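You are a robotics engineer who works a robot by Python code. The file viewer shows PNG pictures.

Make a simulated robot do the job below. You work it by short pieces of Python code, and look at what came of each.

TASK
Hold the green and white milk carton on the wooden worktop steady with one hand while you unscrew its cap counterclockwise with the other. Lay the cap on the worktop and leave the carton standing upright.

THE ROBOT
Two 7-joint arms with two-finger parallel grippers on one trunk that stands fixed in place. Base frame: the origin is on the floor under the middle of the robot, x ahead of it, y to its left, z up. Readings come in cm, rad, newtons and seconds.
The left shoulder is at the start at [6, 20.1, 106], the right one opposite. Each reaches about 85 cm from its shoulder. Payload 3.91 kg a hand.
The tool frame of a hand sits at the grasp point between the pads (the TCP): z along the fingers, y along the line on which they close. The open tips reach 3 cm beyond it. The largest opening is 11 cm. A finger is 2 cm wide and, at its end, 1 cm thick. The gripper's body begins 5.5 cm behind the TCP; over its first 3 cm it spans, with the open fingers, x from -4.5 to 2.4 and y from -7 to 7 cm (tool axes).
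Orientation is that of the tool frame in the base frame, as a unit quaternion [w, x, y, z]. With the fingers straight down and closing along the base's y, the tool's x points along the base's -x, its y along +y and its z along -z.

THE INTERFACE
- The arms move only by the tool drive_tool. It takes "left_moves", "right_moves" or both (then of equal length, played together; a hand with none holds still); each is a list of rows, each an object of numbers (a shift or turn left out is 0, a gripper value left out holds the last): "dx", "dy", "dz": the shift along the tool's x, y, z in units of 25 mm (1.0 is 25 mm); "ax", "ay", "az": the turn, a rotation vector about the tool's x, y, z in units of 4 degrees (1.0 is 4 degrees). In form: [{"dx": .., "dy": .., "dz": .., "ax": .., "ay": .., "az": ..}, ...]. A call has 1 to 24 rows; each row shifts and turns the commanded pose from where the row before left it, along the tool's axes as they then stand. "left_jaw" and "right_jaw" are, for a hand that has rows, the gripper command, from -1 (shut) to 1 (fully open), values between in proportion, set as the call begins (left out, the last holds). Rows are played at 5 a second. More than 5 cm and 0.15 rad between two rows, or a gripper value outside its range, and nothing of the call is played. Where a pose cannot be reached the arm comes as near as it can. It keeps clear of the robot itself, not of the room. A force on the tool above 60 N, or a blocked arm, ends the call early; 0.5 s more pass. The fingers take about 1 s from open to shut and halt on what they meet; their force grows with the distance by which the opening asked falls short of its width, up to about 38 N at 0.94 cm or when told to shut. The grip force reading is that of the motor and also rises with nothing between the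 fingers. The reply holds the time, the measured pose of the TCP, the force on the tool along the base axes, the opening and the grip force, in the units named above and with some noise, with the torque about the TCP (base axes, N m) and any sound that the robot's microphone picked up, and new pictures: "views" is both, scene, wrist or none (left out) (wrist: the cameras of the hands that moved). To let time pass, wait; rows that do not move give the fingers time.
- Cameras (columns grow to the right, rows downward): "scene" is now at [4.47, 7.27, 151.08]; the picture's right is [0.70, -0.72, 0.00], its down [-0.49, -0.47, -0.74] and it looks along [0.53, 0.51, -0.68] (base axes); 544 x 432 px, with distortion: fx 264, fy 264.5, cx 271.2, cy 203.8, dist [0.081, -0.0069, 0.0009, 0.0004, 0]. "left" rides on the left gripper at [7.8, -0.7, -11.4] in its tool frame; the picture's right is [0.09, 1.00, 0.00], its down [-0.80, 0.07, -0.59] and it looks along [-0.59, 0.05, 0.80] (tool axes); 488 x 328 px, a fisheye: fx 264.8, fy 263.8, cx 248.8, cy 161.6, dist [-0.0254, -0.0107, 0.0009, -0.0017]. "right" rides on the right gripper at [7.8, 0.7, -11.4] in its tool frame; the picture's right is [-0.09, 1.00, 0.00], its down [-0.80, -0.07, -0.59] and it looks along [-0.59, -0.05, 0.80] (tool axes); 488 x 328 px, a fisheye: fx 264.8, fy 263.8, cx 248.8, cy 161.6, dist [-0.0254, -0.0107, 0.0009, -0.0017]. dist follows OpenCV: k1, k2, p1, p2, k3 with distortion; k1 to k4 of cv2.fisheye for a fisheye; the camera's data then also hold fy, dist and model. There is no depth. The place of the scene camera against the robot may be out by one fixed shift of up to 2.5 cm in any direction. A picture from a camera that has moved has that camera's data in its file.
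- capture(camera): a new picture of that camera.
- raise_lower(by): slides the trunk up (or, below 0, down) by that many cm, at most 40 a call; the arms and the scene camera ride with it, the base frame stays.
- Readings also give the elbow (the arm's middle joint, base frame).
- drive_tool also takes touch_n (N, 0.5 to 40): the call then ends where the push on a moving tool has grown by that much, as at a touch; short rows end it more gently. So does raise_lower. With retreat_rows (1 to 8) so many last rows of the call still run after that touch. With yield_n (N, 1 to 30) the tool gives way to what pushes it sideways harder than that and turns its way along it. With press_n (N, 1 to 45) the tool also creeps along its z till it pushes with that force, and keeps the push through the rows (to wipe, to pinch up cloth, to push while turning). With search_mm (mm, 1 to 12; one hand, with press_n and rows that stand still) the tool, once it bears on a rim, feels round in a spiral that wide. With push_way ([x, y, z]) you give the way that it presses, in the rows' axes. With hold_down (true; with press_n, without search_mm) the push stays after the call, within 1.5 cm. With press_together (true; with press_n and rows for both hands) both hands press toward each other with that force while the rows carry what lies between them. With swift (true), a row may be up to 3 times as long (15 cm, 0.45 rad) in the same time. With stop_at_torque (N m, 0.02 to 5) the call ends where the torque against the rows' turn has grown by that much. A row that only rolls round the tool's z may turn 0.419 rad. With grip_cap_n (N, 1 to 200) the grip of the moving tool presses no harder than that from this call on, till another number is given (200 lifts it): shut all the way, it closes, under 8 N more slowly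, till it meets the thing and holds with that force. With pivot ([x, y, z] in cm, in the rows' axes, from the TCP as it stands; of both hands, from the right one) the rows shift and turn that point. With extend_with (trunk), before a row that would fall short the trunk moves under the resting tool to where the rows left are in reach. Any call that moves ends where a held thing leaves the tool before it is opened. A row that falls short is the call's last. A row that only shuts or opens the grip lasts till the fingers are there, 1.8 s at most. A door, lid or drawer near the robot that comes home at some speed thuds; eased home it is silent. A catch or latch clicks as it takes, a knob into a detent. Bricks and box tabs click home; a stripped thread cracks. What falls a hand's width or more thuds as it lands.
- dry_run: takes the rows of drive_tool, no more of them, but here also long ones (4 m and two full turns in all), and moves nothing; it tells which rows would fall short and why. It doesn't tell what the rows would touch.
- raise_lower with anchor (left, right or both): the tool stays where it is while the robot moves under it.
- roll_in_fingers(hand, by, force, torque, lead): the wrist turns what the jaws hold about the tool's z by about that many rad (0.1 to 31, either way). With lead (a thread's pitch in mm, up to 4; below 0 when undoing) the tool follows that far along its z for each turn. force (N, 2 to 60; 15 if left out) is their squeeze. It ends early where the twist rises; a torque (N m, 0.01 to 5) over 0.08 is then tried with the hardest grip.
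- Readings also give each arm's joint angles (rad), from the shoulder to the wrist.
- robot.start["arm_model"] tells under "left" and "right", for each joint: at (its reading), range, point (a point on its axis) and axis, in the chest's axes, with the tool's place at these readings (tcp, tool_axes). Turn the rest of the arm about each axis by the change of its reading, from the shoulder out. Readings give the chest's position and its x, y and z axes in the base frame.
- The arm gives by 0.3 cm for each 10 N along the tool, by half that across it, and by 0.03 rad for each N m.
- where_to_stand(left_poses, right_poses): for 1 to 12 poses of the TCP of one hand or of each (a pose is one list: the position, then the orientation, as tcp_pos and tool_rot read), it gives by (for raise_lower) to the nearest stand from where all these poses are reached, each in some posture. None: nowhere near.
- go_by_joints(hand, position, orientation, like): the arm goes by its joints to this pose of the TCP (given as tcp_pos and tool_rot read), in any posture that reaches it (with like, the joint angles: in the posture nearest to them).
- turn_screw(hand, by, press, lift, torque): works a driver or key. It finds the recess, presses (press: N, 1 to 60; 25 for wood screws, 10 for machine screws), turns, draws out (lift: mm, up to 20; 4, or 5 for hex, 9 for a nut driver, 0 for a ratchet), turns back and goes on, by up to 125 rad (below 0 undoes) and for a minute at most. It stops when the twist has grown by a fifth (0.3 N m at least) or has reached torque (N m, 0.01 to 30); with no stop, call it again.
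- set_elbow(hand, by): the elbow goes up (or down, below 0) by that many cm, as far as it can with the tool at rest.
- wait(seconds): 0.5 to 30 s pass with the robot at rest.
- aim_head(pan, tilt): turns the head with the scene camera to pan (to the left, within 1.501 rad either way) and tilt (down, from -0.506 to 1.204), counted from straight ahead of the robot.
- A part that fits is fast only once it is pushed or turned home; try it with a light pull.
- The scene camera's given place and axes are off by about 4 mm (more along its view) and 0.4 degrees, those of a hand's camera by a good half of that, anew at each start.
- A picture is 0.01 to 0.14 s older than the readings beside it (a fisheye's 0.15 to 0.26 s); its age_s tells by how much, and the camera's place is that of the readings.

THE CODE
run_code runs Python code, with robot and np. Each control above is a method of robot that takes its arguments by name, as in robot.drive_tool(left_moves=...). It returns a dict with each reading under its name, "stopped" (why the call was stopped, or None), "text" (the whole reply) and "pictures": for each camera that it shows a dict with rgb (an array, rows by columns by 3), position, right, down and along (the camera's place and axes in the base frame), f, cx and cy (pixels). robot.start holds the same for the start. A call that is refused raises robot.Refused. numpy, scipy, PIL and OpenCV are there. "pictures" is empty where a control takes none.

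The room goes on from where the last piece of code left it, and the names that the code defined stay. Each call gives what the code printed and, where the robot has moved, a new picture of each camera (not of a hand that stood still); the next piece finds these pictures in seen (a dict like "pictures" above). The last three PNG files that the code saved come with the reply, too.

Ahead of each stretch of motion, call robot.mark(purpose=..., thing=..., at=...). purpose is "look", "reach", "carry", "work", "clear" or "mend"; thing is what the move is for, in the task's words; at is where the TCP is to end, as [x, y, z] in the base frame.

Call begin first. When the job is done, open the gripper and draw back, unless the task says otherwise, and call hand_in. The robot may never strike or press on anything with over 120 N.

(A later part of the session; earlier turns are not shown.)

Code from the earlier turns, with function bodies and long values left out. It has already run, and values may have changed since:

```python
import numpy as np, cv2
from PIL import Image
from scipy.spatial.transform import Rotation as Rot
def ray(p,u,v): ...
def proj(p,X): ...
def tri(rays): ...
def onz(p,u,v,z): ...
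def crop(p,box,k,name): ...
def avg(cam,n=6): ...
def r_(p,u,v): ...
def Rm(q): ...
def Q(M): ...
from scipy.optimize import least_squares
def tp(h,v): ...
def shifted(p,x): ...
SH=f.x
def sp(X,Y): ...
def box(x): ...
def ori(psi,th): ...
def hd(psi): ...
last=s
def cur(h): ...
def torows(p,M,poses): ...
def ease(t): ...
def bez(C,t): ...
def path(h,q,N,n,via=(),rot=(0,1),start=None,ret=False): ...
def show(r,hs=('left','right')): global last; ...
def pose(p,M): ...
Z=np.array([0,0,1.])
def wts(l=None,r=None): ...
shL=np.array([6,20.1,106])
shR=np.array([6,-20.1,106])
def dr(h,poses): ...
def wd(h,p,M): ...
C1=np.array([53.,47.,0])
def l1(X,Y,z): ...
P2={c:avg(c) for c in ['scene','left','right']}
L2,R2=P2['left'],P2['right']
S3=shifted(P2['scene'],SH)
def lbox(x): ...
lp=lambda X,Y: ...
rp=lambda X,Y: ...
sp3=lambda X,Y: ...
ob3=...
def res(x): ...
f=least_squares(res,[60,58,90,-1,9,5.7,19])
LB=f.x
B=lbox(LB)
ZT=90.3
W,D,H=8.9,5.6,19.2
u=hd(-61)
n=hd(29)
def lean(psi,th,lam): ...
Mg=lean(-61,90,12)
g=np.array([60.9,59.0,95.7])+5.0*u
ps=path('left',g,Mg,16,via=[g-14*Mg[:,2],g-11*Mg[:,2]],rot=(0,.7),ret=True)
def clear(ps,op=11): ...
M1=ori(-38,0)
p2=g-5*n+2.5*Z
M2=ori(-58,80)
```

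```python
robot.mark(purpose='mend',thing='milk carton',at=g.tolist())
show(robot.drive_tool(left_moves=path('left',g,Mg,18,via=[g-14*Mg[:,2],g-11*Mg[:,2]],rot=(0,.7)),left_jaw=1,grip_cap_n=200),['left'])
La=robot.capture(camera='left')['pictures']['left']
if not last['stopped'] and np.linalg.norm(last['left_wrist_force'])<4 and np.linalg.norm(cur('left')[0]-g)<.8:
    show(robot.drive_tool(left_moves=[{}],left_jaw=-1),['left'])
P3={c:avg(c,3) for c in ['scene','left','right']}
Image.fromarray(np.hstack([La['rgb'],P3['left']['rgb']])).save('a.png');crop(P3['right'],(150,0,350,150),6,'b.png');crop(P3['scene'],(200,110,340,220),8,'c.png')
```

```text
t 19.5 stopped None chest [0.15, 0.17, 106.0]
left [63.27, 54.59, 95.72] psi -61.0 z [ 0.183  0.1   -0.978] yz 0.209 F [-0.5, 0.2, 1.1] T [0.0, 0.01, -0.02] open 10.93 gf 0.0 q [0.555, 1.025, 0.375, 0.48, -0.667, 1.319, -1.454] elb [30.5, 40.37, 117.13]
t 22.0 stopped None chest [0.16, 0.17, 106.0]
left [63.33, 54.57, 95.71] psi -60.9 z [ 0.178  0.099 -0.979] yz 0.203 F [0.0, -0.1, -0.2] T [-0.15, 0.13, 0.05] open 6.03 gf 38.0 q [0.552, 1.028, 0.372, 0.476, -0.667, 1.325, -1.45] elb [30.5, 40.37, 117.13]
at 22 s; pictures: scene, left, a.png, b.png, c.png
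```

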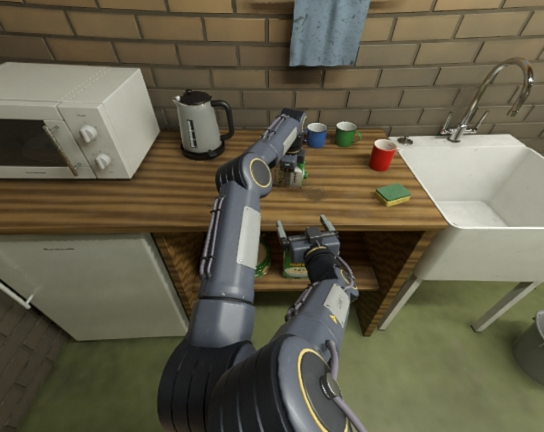

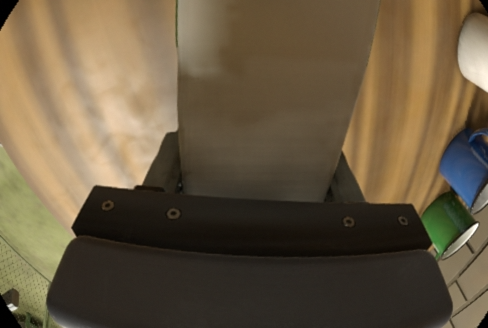

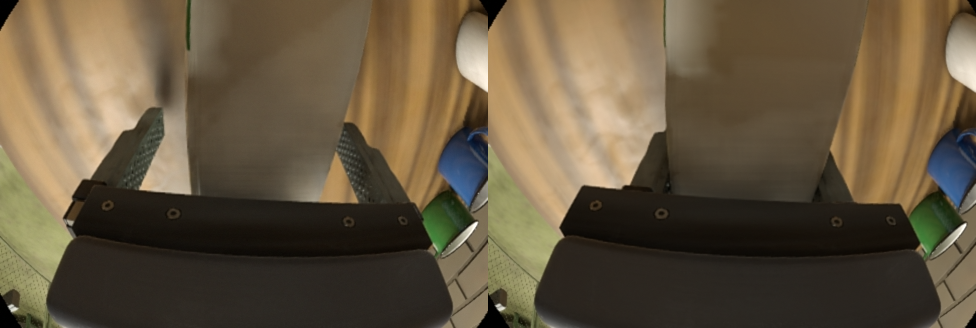

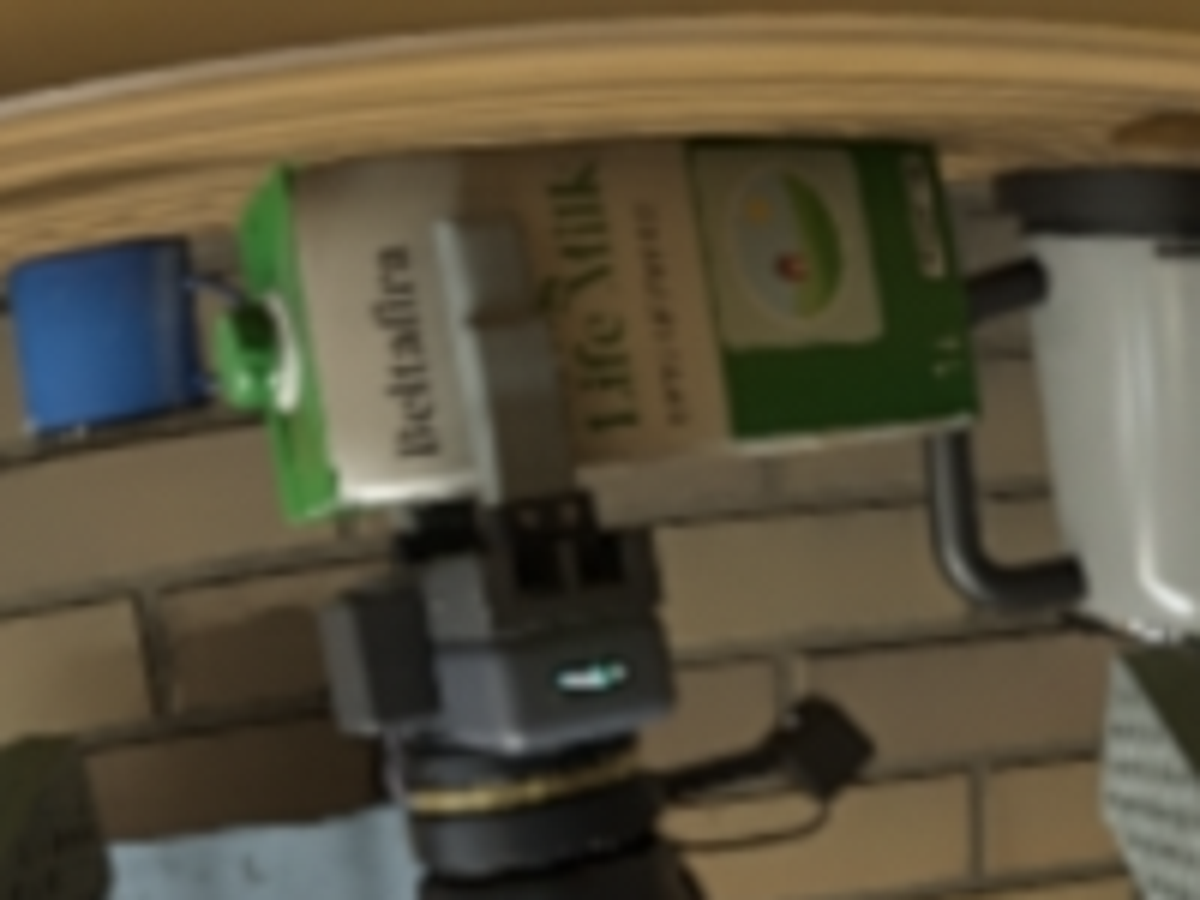

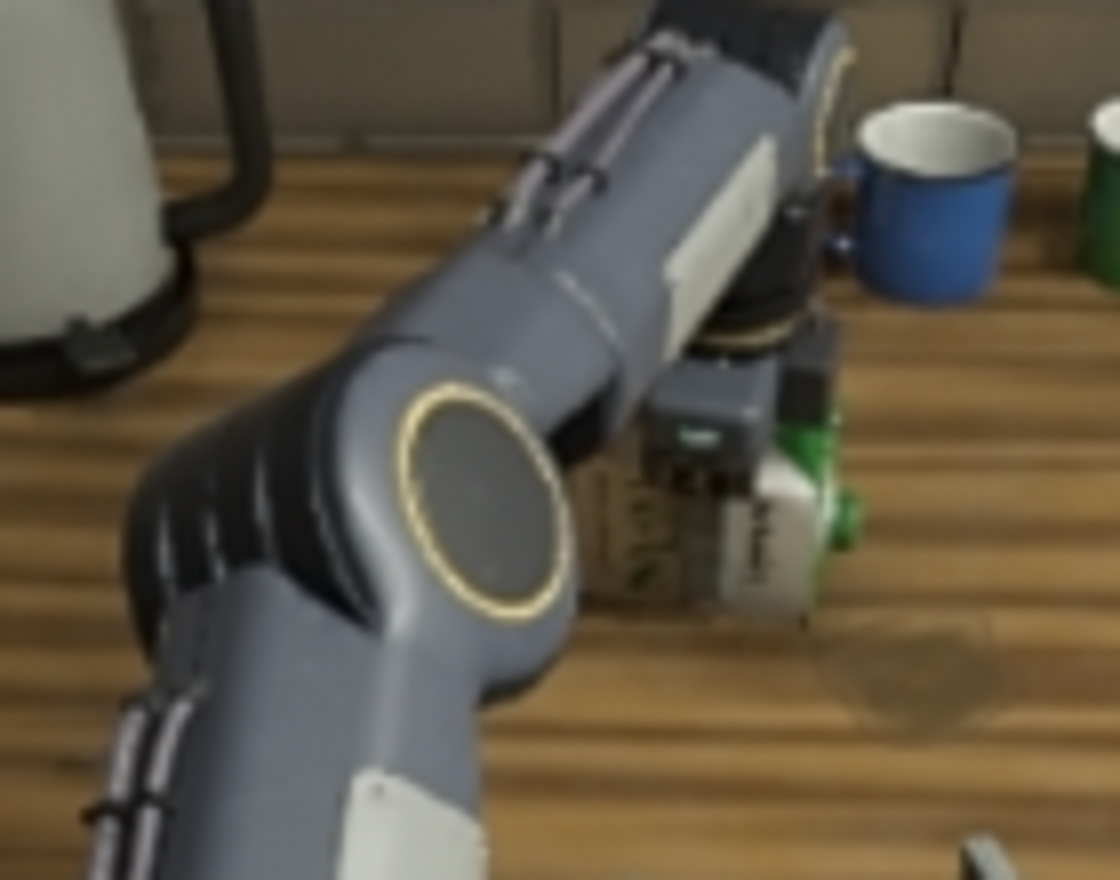

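```python
A_,B_=14.65,4.89
def onedge(xy,M,dz=0):
    low=min((M@np.array([x,y,z]))[2] for x in(A_,A_-19.3) for y in(-3.05,3.05) for z in(B_,B_-9))
    return np.array([xy[0],xy[1],ZT-low+dz])
p0,M0=cur('left');ps=[]
for i in range(1,11):
    w=ease(i/10);M=lean(-60.9+5*w,90-18*w,11.7*(1-w))
    ps.append((onedge(p0[:2]*(1-w)+np.array([58.3,51.5])*w,M),M))
print([round(float(wd('left',*a)),1) for a in ps],ps[0][0],ps[-1][0])
robot.mark(purpose='mend',thing='milk carton',at=[53,47,105])
show(robot.drive_tool(left_moves=torows(p0,M0,ps)),['left'])
P4={c:avg(c,3) for c in ['left','right']}
Image.fromarray(np.hstack([P3['left']['rgb'],P4['left']['rgb']])).save('a.png');crop(P4['right'],(130,0,380,200),5,'b.png')
```

```text
[63.5, 63.4, 63.3, 63.2, 63.1, 62.9, 62.7, 62.5, 62.4, 62.4] [63.189 54.484 95.822] [58.3   51.5   99.478]
t 24.5 stopped None chest [0.18, 0.22, 106.0]
left [58.38, 51.75, 99.52] psi -56.2 z [ 0.171 -0.246 -0.954] yz 0.005 F [-0.3, 1.0, -5.5] T [-0.04, -0.04, -0.09] open 6.02 gf 37.4 q [0.7, 0.899, 0.52, 0.602, -0.424, 1.499, -1.426] elb [26.22, 43.41, 120.04]
at 24 s; pictures: scene, left, a.png, b.png
```

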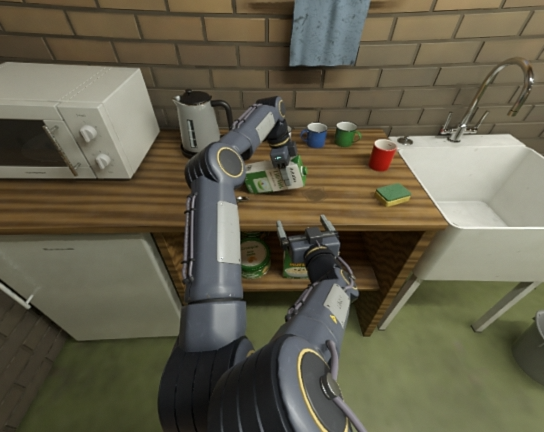

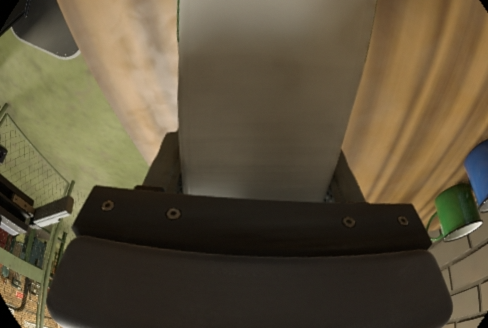

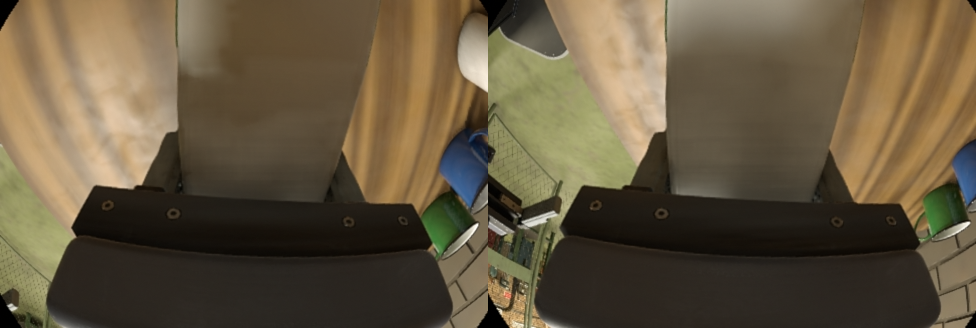

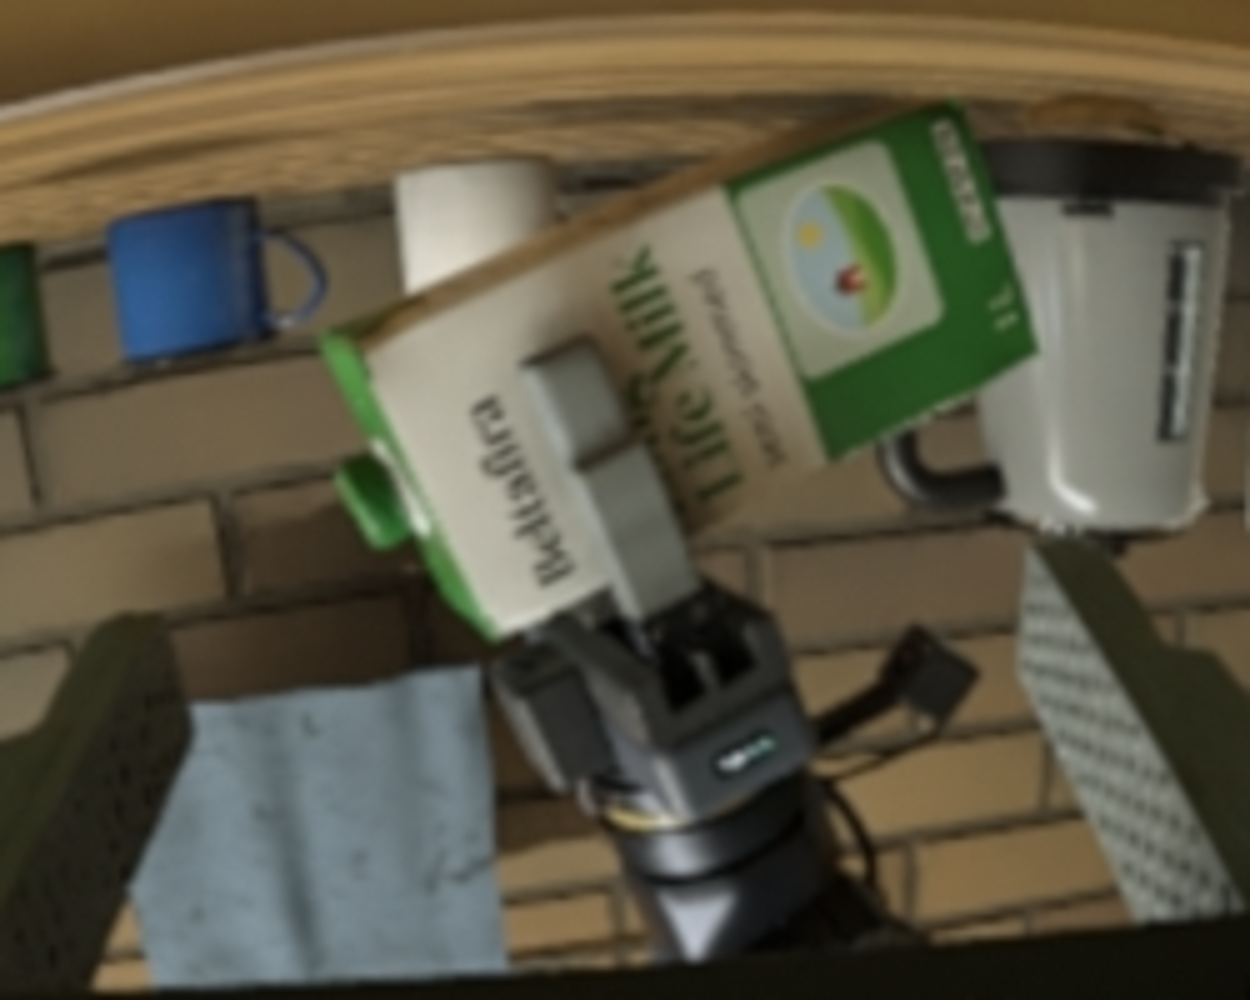

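```python
def inhand(p,T,M,obs):
    # x: a,b,tilt ; corners (k along: 0 base,1 top ; j: 0 far side (tool +z), 1 near side), front face y=-3.05
    def pt(x,k,j):
        Ry=Rot.from_euler('y',x[2],degrees=True).as_matrix()
        return T+M@Ry@np.array([x[0]-k*19.2,-3.0,x[1]-j*8.95])
    f=least_squares(lambda x:np.concatenate([proj(p,pt(x,*c))[0]+.5-np.array(uv) for c,uv in obs]),[14.6,4.9,0])
    print(f.x,f.fun.round(1));return f.x
q=lambda X,Y:(150+X/6,Y/6)
inhand(P3['right'],p0,M0,[((0,0),q(940,142)),((0,1),q(980,415)),((1,0),q(283,163)),((1,1),q(332,498))])
q=lambda X,Y:(130+X/5,Y/5)
x=inhand(P4['right'],*cur('left'),[((0,0),q(962,100)),((0,1),q(1040,350)),((1,0),q(350,345)),((1,1),q(495,642))])
A_,B_=14.7,5.05
def raise_path(n,xy,psi):
    p1,M1=cur('left');ps=[]
    for i in range(1,n+1):
        w=ease(i/n);v=ease(min(1,i/n/0.85));M=ori(-56.2+(psi+56.2)*w,72.5*(1-w))
        ps.append((onedge(p1[:2]*(1-w)+np.array(xy)*w,M),M))
    return ps
ps=raise_path(22,[52.5,47.3],-38)
for p,M in ps[::3]: print(p,(p+M@np.array([A_,-3.05,B_])),(p+M@np.array([A_,-3.05,B_-9])),'cam',p+M@np.array([9.5,0,-11.4]))
print(dr('left',ps))
```

```text
[14.501  5.17   0.63 ] [ 0.1 -1.7  2.   1.8 -1.2 -1.8 -0.   1.3]
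[14.448  5.276 -0.865] [ 0.5 -2.8  2.3  2.2 -1.1 -0.3 -0.3  1.1]
[58.345 51.723 99.631] [48.879 60.338 90.3  ] [47.332 62.638 98.863] cam [ 51.344  62.138 107.552]
[ 57.868  51.362 100.856] [48.774 58.897 90.3  ] [46.67  61.86  98.533] cam [ 50.169  62.201 107.449]
[ 56.973  50.685 102.844] [48.904 56.018 90.3  ] [45.727 60.062 97.686] cam [ 48.132  61.938 106.771]
[ 55.84   49.828 104.689] [49.654 52.191 90.3  ] [45.151 57.252 96.226] cam [ 45.978  60.911 105.045]
[ 54.647  48.925 105.71 ] [51.058 48.183 90.3  ] [45.326 53.844 94.312] cam [ 44.374  59.072 102.288]
[ 53.574  48.112 105.766] [52.724 44.798 90.3  ] [46.144 50.583 92.361] cam [43.606 56.876 99.128]
[ 52.798  47.526 105.294] [54.069 42.579 90.3  ] [47.082 48.222 90.877] cam [43.473 55.056 96.544]
[ 52.5  47.3 105. ] [54.602 41.787 90.3  ] [47.51  47.328 90.3  ] cam [43.517 54.319 95.5  ]
every row is in reach
at 24 s; pictures: scene
```

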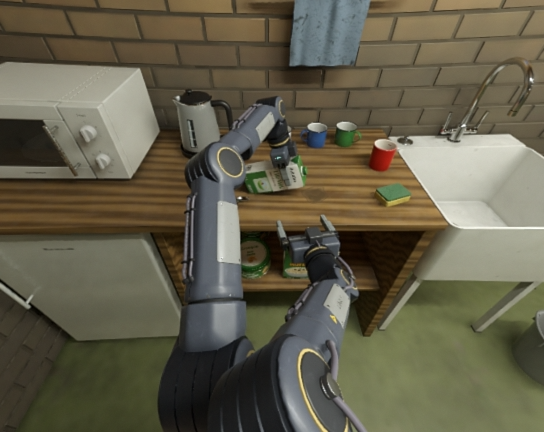

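```python
A_,B_=14.6,5.05
p1,M1=cur('left');ps=[]
for i in range(1,23):
    w=ease(i/22);M=ori(-56.2+(-38+56.2)*w*w,72.5*(1-w))
    ps.append((onedge(bez([p1[:2],[58,47.5],[52.6,47.5]],w),M),M))
for p,M in ps[::3]: print(p,(p+M@np.array([A_,-3.05,B_])),round(wd('left',p,M),1))
t=dr('left',ps);print(t)
if t.startswith('every'):
    robot.mark(purpose='mend',thing='milk carton',at=ps[-1][0].tolist())
    show(robot.drive_tool(left_moves=torows(p1,M1,ps)))
    P5={c:avg(c,3) for c in ['scene','left','right']}
    crop(P5['right'],(0,0,488,328),3,'b.png');crop(P5['scene'],(180,110,380,280),6,'c.png')
```

```text
[58.375 51.699 99.601] [48.979 60.253 90.3  ] 62.6
[ 58.276  51.041 100.816] [49.427 58.728 90.3  ] 62.3
[ 57.911  49.959 102.787] [50.211 55.682 90.3  ] 61.5
[ 57.115  48.871 104.614] [51.172 51.657 90.3  ] 59.8
[ 55.874  48.067 105.62 ] [52.269 47.557 90.3  ] 57.0
[ 54.404  47.642 105.668] [53.415 44.356 90.3  ] 53.8
[ 53.135  47.511 105.194] [54.335 42.541 90.3  ] 51.3
[ 52.6  47.5 104.9] [54.702 41.987 90.3  ] 50.3
every row is in reach
t 29.3 stopped None chest [0.22, 0.17, 105.99]
left [52.6, 47.35, 104.94] psi -37.9 z [ 0.789 -0.614  0.003] yz -0.004 F [0.6, 0.3, -8.8] T [0.1, 0.11, 0.01] open 6.02 gf 37.4 q [1.553, 1.035, 1.292, 1.4, 0.431, 0.892, -1.871] elb [6.48, 53.19, 112.24]
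right [43.28, 33.02, 99.04] psi 54.7 z [ 0.569  0.803 -0.18 ] yz -0.001 F [-0.2, 0.2, 0.4] T [-0.02, 0.0, 0.03] open 10.98 gf 0.1 q [-1.522, 1.426, -0.866, 1.641, -0.091, -0.78, 0.784] elb [7.38, 9.59, 122.16]
at 29 s; pictures: scene, left, b.png, c.png
```

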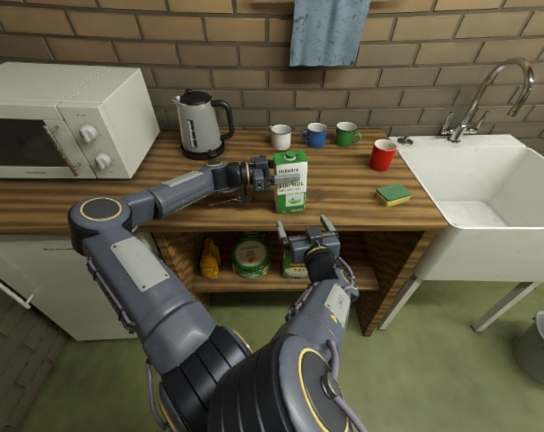

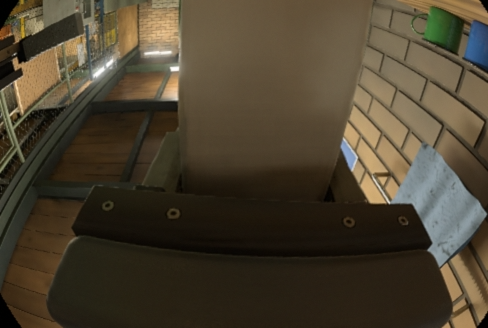

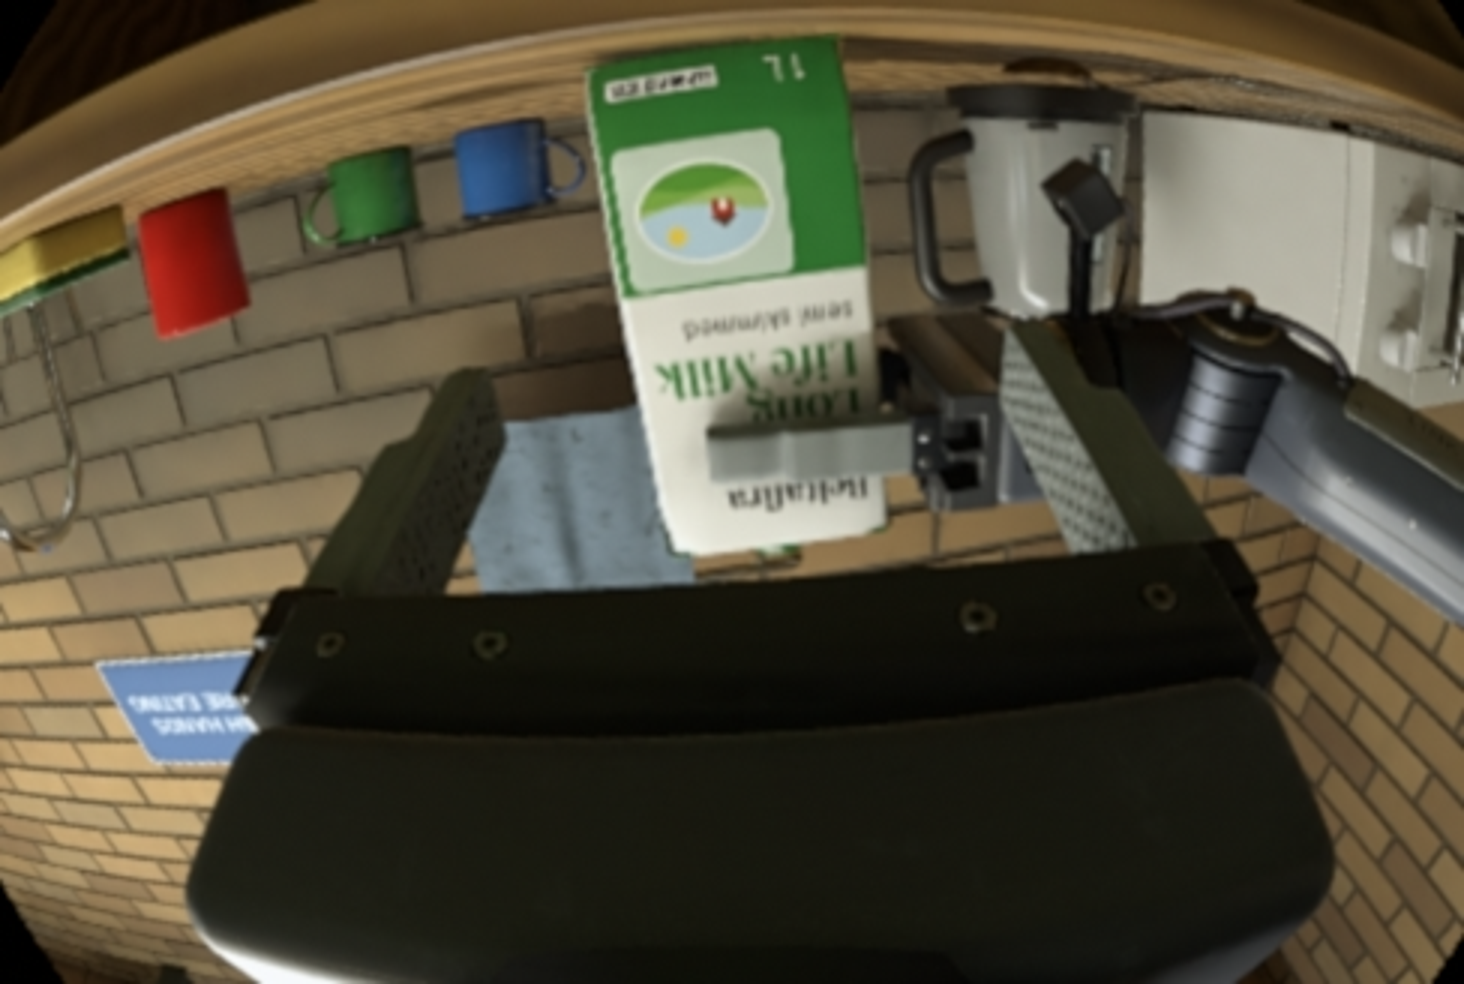

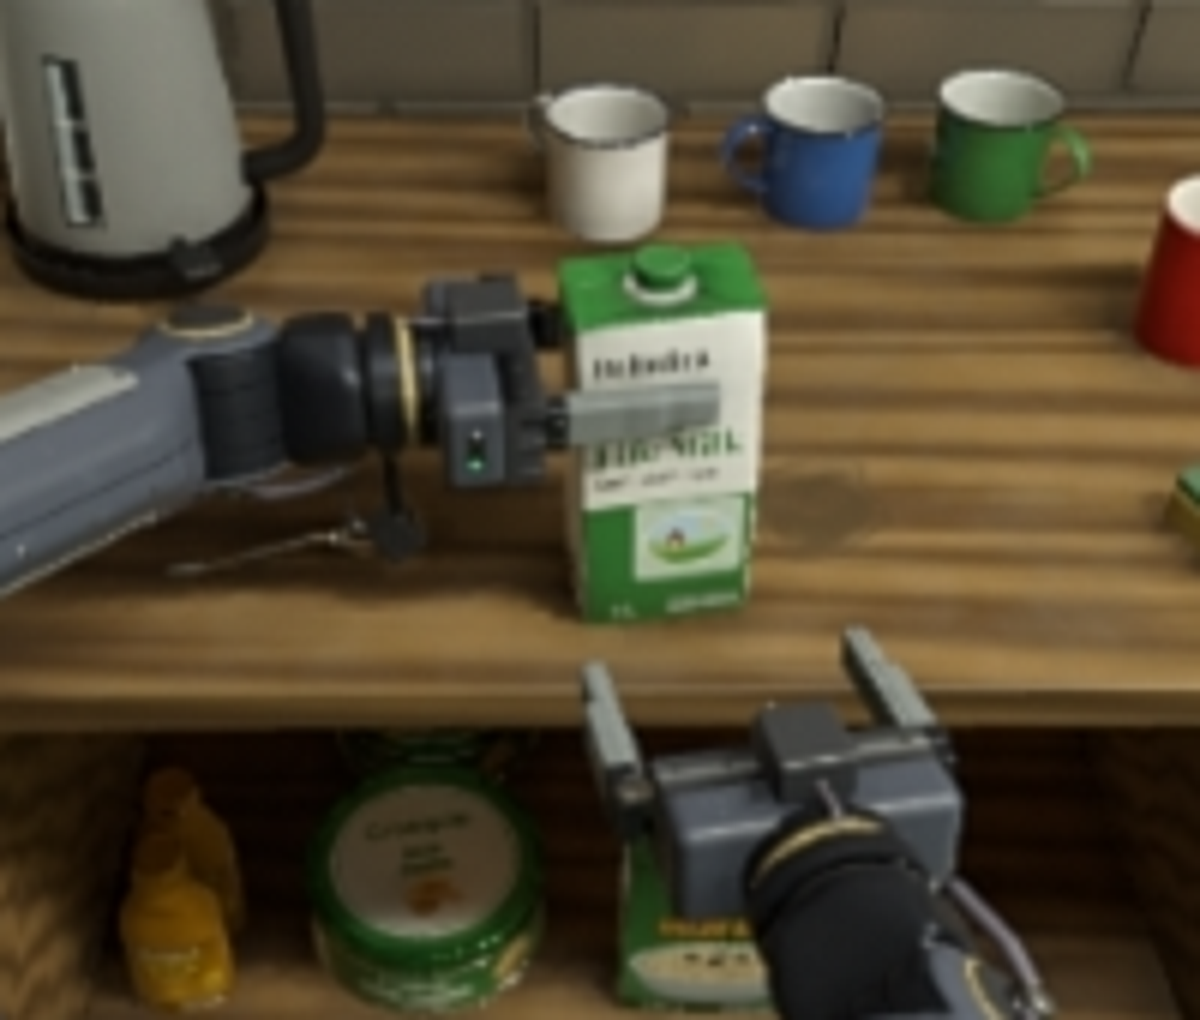

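```python
q=lambda X,Y:(X/3,Y/3)
T,M=cur('left')
x=inhand(P5['right'],T,M,[((0,0),q(584,72)),((0,1),q(838,35)),((1,0),q(673,556)),((1,1),q(887,528))])
q=lambda X,Y:(180+X/6,110+Y/6)
x2=inhand(shifted(P5['scene'],SH),T,M,[((0,0),q(745,610)),((0,1),q(588,626)),((1,0),q(770,303)),((1,1),q(578,322))])
for xx in(x,x2):
    Ry=Rot.from_euler('y',xx[2],degrees=True).as_matrix()
    print([T+M@Ry@np.array([xx[0],0,xx[1]-j*8.95]) for j in(0,.5,1)])
```

```text
[14.639  5.378 -2.733] [-3.1 -2.1  2.4 -2.3 -1.1  3.3  2.   2.7]
[14.542  5.337 -2.137] [ 0.5 -0.7 -0.8  0.   0.4  0.1 -0.1  0.5]
[array([57.389, 43.558, 90.591]), array([53.862, 46.302, 90.365]), array([50.335, 49.047, 90.14 ])]
[array([57.236, 43.677, 90.623]), array([53.707, 46.423, 90.444]), array([50.178, 49.169, 90.265])]
at 29 s; pictures: none, as the robot has not moved
```

```python
T,M=cur('left');Mn=ori(-37.9,2.2);e=np.array([50.25,49.1,90.25])
Tn=e+Mn@M.T@(T-e)-0.12*Z
robot.mark(purpose='mend',thing='milk carton',at=Tn.tolist())
show(robot.drive_tool(left_moves=path('left',Tn,Mn,3)),['left'])
C1=np.array([53.8,46.35,0]);MC=ori(-38,90);preC=C1+117.5*Z
MR=ori(52.1,10);gR=C1+100*Z-0.5*hd(52.1)
T,M=cur('left')
lps=path('left',preC,MC,18,via=[T+6*Z],rot=(.1,1),ret=True)
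for p,N in lps[:10]: print(round((N.T@(np.array([50.25,49.1,109.6])-p))[2],1),end=' ')
lm=torows(T,M,lps);rm=[{}]*5+path('right',gR,MR,13,via=[gR-12*hd(52.1),gR-9*hd(52.1)],rot=(0,.5))
print(max(np.linalg.norm([r['ax'],r['ay'],r['az']]) for r in lm)*np.radians(4))
t=robot.dry_run(left_moves=lm,right_moves=rm)['text'];print(t)
if t.startswith('every') and last['left_wrist_force'][2]>-6:
    robot.mark(purpose='clear',thing='milk carton',at=T.tolist())
    show(robot.drive_tool(left_moves=[{}],left_jaw=0.55),['left'])
    lm=path('left',preC,MC,18,via=[cur('left')[0]+6*Z],rot=(.1,1))
    robot.mark(purpose='reach',thing='cap (left hand) and milk carton (right hand)',at=preC.tolist())
    show(robot.drive_tool(left_moves=lm,right_moves=rm))
```

```text
t 30.1 stopped None chest [0.21, 0.14, 106.0]
left [53.1, 46.95, 104.61] psi -37.9 z [ 0.789 -0.614 -0.029] yz -0.006 F [0.5, -0.1, -4.4] T [0.1, 0.04, 0.04] open 6.02 gf 37.7 q [1.536, 1.014, 1.276, 1.4, 0.421, 0.878, -1.854] elb [7.01, 53.25, 112.67]
-3.7 -3.7 -3.8 -3.9 -4.0 -4.0 -3.6 -3.0 -2.1 -0.8 0.14218670805283623
every row is in reach
t 31.5 stopped None chest [0.17, 0.13, 105.99]
left [53.11, 46.95, 104.6] psi -37.9 z [ 0.789 -0.614 -0.028] yz -0.005 F [0.5, 0.9, 0.0] T [0.02, 0.0, -0.04] open 8.49 gf 0.2 q [1.536, 1.016, 1.274, 1.398, 0.421, 0.878, -1.854] elb [7.01, 53.25, 112.67]
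t 36.1 stopped None chest [0.25, 0.3, 106.13]
left [53.58, 46.17, 117.56] psi -37.8 z [-0.001  0.003 -1.   ] yz 0.001 F [-0.5, 0.0, -0.4] T [-0.01, -0.02, 0.01] open 8.49 gf 0.0 q [0.421, 0.672, 0.494, 0.524, -0.702, 1.906, -0.956] elb [25.08, 37.2, 127.83]
right [53.32, 46.03, 100.0] psi 52.3 z [ 0.602  0.779 -0.177] yz -0.002 F [0.1, 0.2, -0.5] T [0.0, 0.02, 0.02] open 10.98 gf 0.1 q [-1.183, 1.656, -0.798, 0.719, -0.183, -0.237, 0.822] elb [18.82, 10.03, 114.21]
at 36 s; pictures: scene, right, left
```

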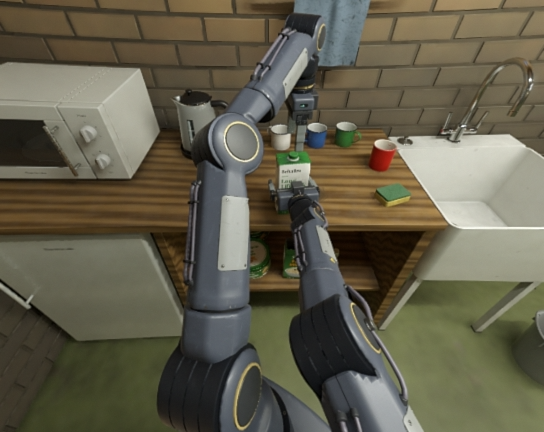

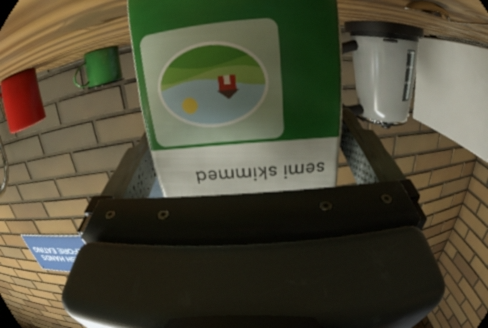

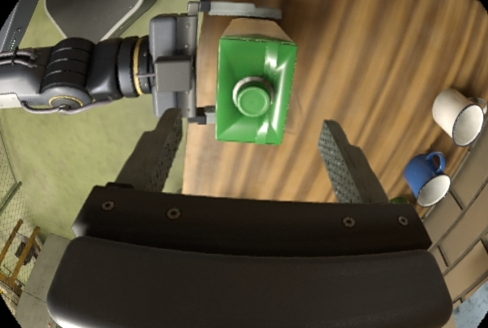

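```python
robot.mark(purpose='reach',thing='milk carton',at=gR.tolist())
show(robot.drive_tool(right_moves=[{}],right_jaw=-1,grip_cap_n=26))
P6={c:avg(c,6) for c in ['scene','left']}
crop(P6['left'],(150,20,360,170),7,'a.png');crop(P6['scene'],(255,110,335,220),12,'b.png')
```

```text
t 37.7 stopped None chest [0.29, 0.3, 106.13]
left [53.63, 46.18, 117.54] psi -37.8 z [-0.001  0.003 -1.   ] yz 0.001 F [0.0, -0.3, 0.1] T [0.0, 0.0, 0.04] open 8.49 gf 0.1 q [0.421, 0.672, 0.494, 0.522, -0.702, 1.906, -0.956] elb [25.08, 37.2, 127.83]
right [53.46, 45.9, 99.89] psi 52.0 z [ 0.606  0.776 -0.176] yz -0.002 F [1.6, -1.2, 0.2] T [0.03, -0.07, -0.02] open 9.0 gf 22.6 q [-1.183, 1.66, -0.805, 0.717, -0.175, -0.237, 0.819] elb [18.67, 10.51, 113.83]
at 38 s; pictures: scene, right, a.png, b.png
```

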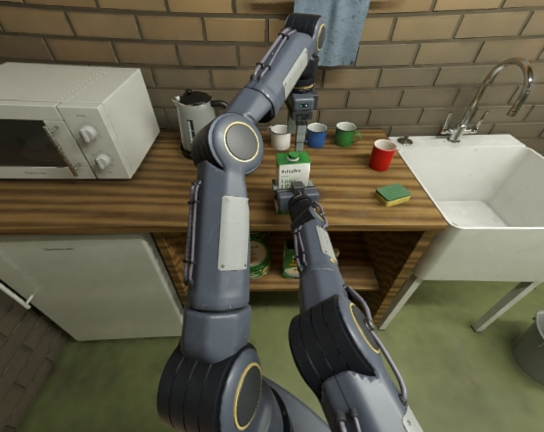

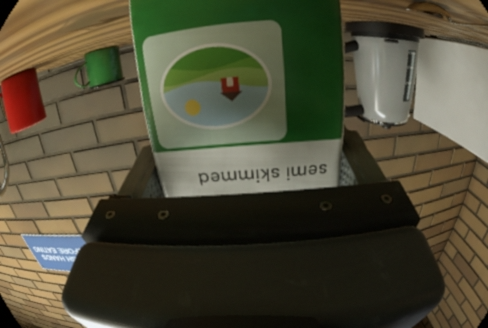

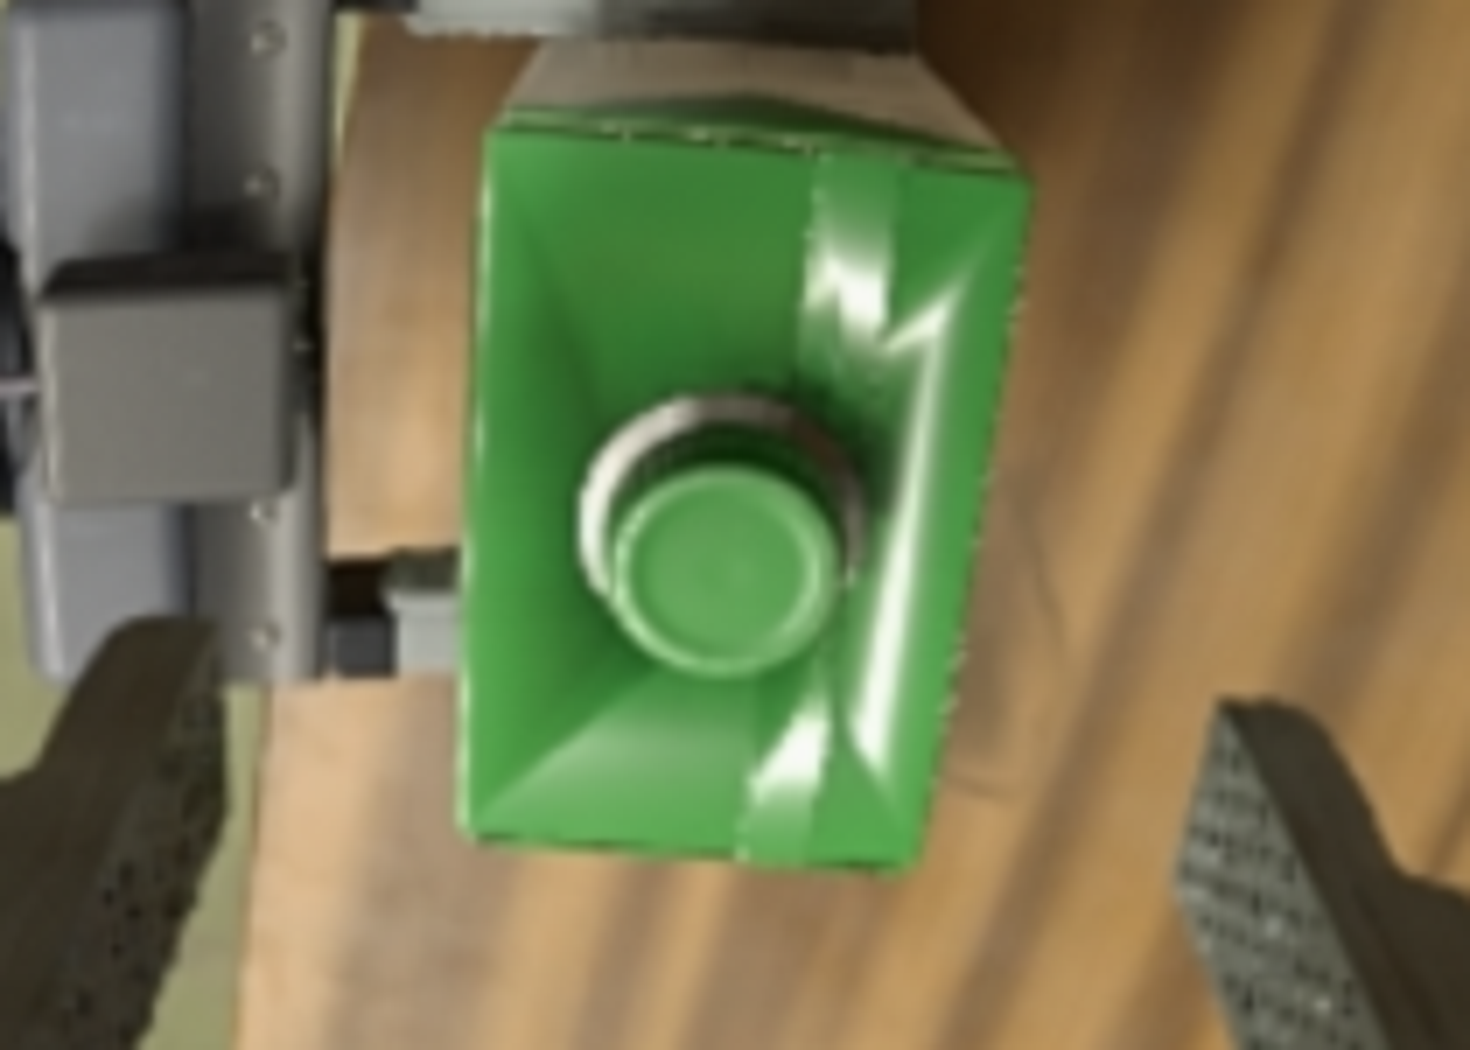

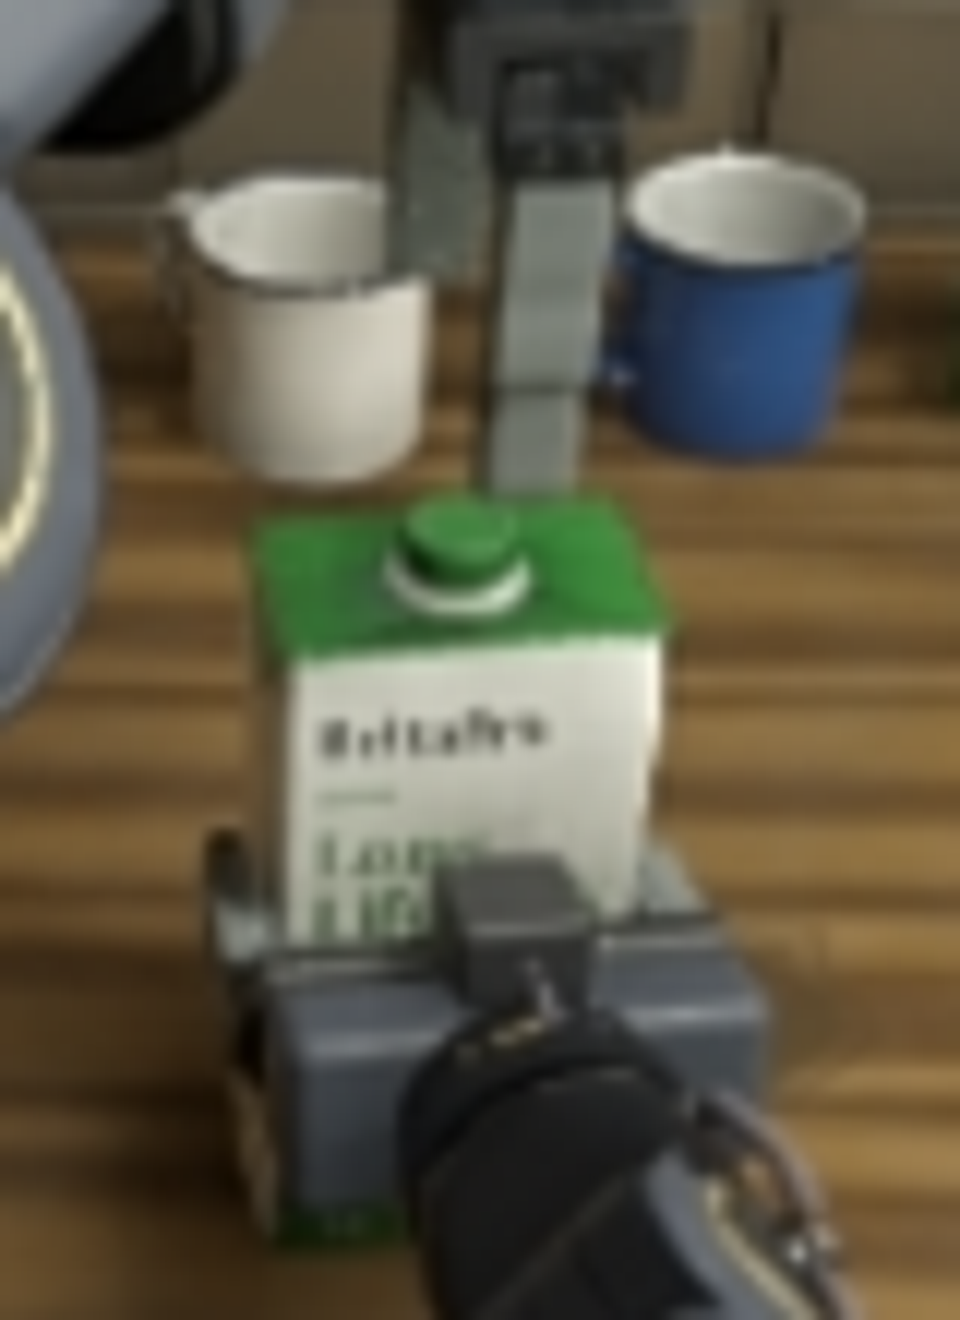

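```python
L6=P6['left'];T,M=cur('left');q=lambda X,Y:np.array((150+X/7,20+Y/7))
fo=[((1,-4.245,3),q(215,618)),((-1,-4.245,3),q(225,812)),((1,4.245,3),q(1222,700)),((-1,4.245,3),q(1176,878)),
((1,-5.51,3),np.array((486,321))/3),((-1,-5.51,3),np.array((493,403))/3),((1,5.51,3),np.array((1027,365))/3),((-1,5.51,3),np.array((1006,440))/3)]
def res(x):
    p=shifted(L6,x[:6]);return np.concatenate([(proj(p,T+M@(np.array(v)+[0,np.sign(v[1])*x[6],0]))[0]+.5-uv)/.6 for v,uv in fo]+[x[:3]/.22,x[3:6]/.22,[x[6]/.15]])
f=least_squares(res,np.zeros(7));print(f.x,M.T@f.x[:3],f.fun.round(1));L6c=shifted(L6,f.x[:6]);LCAL=(M.T@f.x[:3],M.T@f.x[3:6])
S6=shifted(P6['scene'],SH)
for nm,p in[('raw',L6),('cal',L6c)]:
    for z in[109.2,109.6]:
        cs=[onz(p,*(q(*c)-.5),z) for c in[(487,125),(1032,172),(458,838),(918,878)]]
        print(nm,z,np.mean(cs,0),[round(np.linalg.norm(cs[i]-cs[j]),2) for i,j in[(0,1),(2,3),(0,2),(1,3)]])
    for z in[110.6,111,111.4]:
        c=onz(p,*(q(724,570)-.5),z);print('  cap',c,'lat to right tcp',round((c-cur('right')[0])@hd(-38),2),'dia',round(np.linalg.norm(onz(p,*(q(607,565)-.5),z)-onz(p,*(q(842,575)-.5),z)),2))
    print('  tri',tri([r_(p,*q(724,570)),r_(S6,255+463/12,110+522/12)]))
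print('scene tips',[((proj(S6,T+M@np.array(v))[0]+.5-[255,110])*12).round() for v in[(1,-5.25,3),(-1,-5.25,3),(1,4.25,3),(-1,4.25,3)]])
```

```text
[-0.357 -0.049  0.002 -0.016  0.066 -0.085  0.243] [ 0.252 -0.257 -0.002] [ 0.6 -0.5  0.4 -0.6 -0.  -1.  -0.4  0.4 -0.5  0.4 -0.5  0.5  0.5 -0.1
 -0.4  1.  -1.6 -0.2  0.  -0.1  0.3 -0.4  1.6]
raw 109.2 [ 54.058  46.379 109.2  ] [np.float64(5.84), np.float64(5.89), np.float64(9.02), np.float64(9.16)]
raw 109.6 [ 53.921  46.459 109.6  ] [np.float64(5.72), np.float64(5.77), np.float64(8.84), np.float64(8.98)]
  cap [ 54.03   46.384 110.6  ] lat to right tcp 0.15 dia 2.54
  cap [ 53.882  46.47  111.   ] lat to right tcp -0.02 dia 2.48
  cap [ 53.735  46.555 111.4  ] lat to right tcp -0.19 dia 2.43
  tri (array([ 54.03 ,  46.39 , 110.475]), [0.05123303090732818, 0.05123303090730973])
cal 109.2 [ 53.67   46.316 109.2  ] [np.float64(5.84), np.float64(5.88), np.float64(9.02), np.float64(9.16)]
cal 109.6 [ 53.533  46.396 109.6  ] [np.float64(5.72), np.float64(5.76), np.float64(8.84), np.float64(8.97)]
  cap [ 53.644  46.321 110.6  ] lat to right tcp -0.11 dia 2.54
  cap [ 53.497  46.407 111.   ] lat to right tcp -0.28 dia 2.48
  cap [ 53.351  46.493 111.4  ] lat to right tcp -0.45 dia 2.43
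  tri (array([ 53.705,  46.277, 110.61 ]), [0.0736186979545552, 0.07361869795455749])
scene tips [array([478., 502.]), array([571., 495.]), array([392., 281.]), array([477., 276.])]
at 38 s; pictures: none, as the robot has not moved
```

```python
gC=np.array([53.82,46.35,112.7])
robot.mark(purpose='reach',thing='cap',at=gC.tolist())
show(robot.drive_tool(left_moves=path('left',gC,MC,7,start=(preC,MC)),left_jaw=-0.18))
P7={c:avg(c,6) for c in ['scene','left']}
crop(P7['left'],(150,40,360,200),7,'a.png');crop(P7['scene'],(265,125,325,185),16,'b.png')
```

```text
t 39.4 stopped None chest [0.29, 0.32, 106.13]
left [53.6, 46.27, 112.52] psi -37.8 z [-0.002  0.005 -1.   ] yz 0.002 F [-0.2, -0.4, -0.2] T [-0.04, 0.03, -0.01] open 4.51 gf 0.1 q [0.511, 0.634, 0.501, 0.756, -0.653, 1.73, -0.895] elb [23.47, 38.69, 128.5]
right [53.42, 45.94, 99.89] psi 52.0 z [ 0.606  0.776 -0.176] yz -0.002 F [2.2, -0.6, 0.0] T [0.06, -0.04, -0.03] open 9.0 gf 23.0 q [-1.183, 1.66, -0.805, 0.717, -0.175, -0.239, 0.82] elb [18.67, 10.51, 113.83]
at 39 s; pictures: scene, left, a.png, b.png
```

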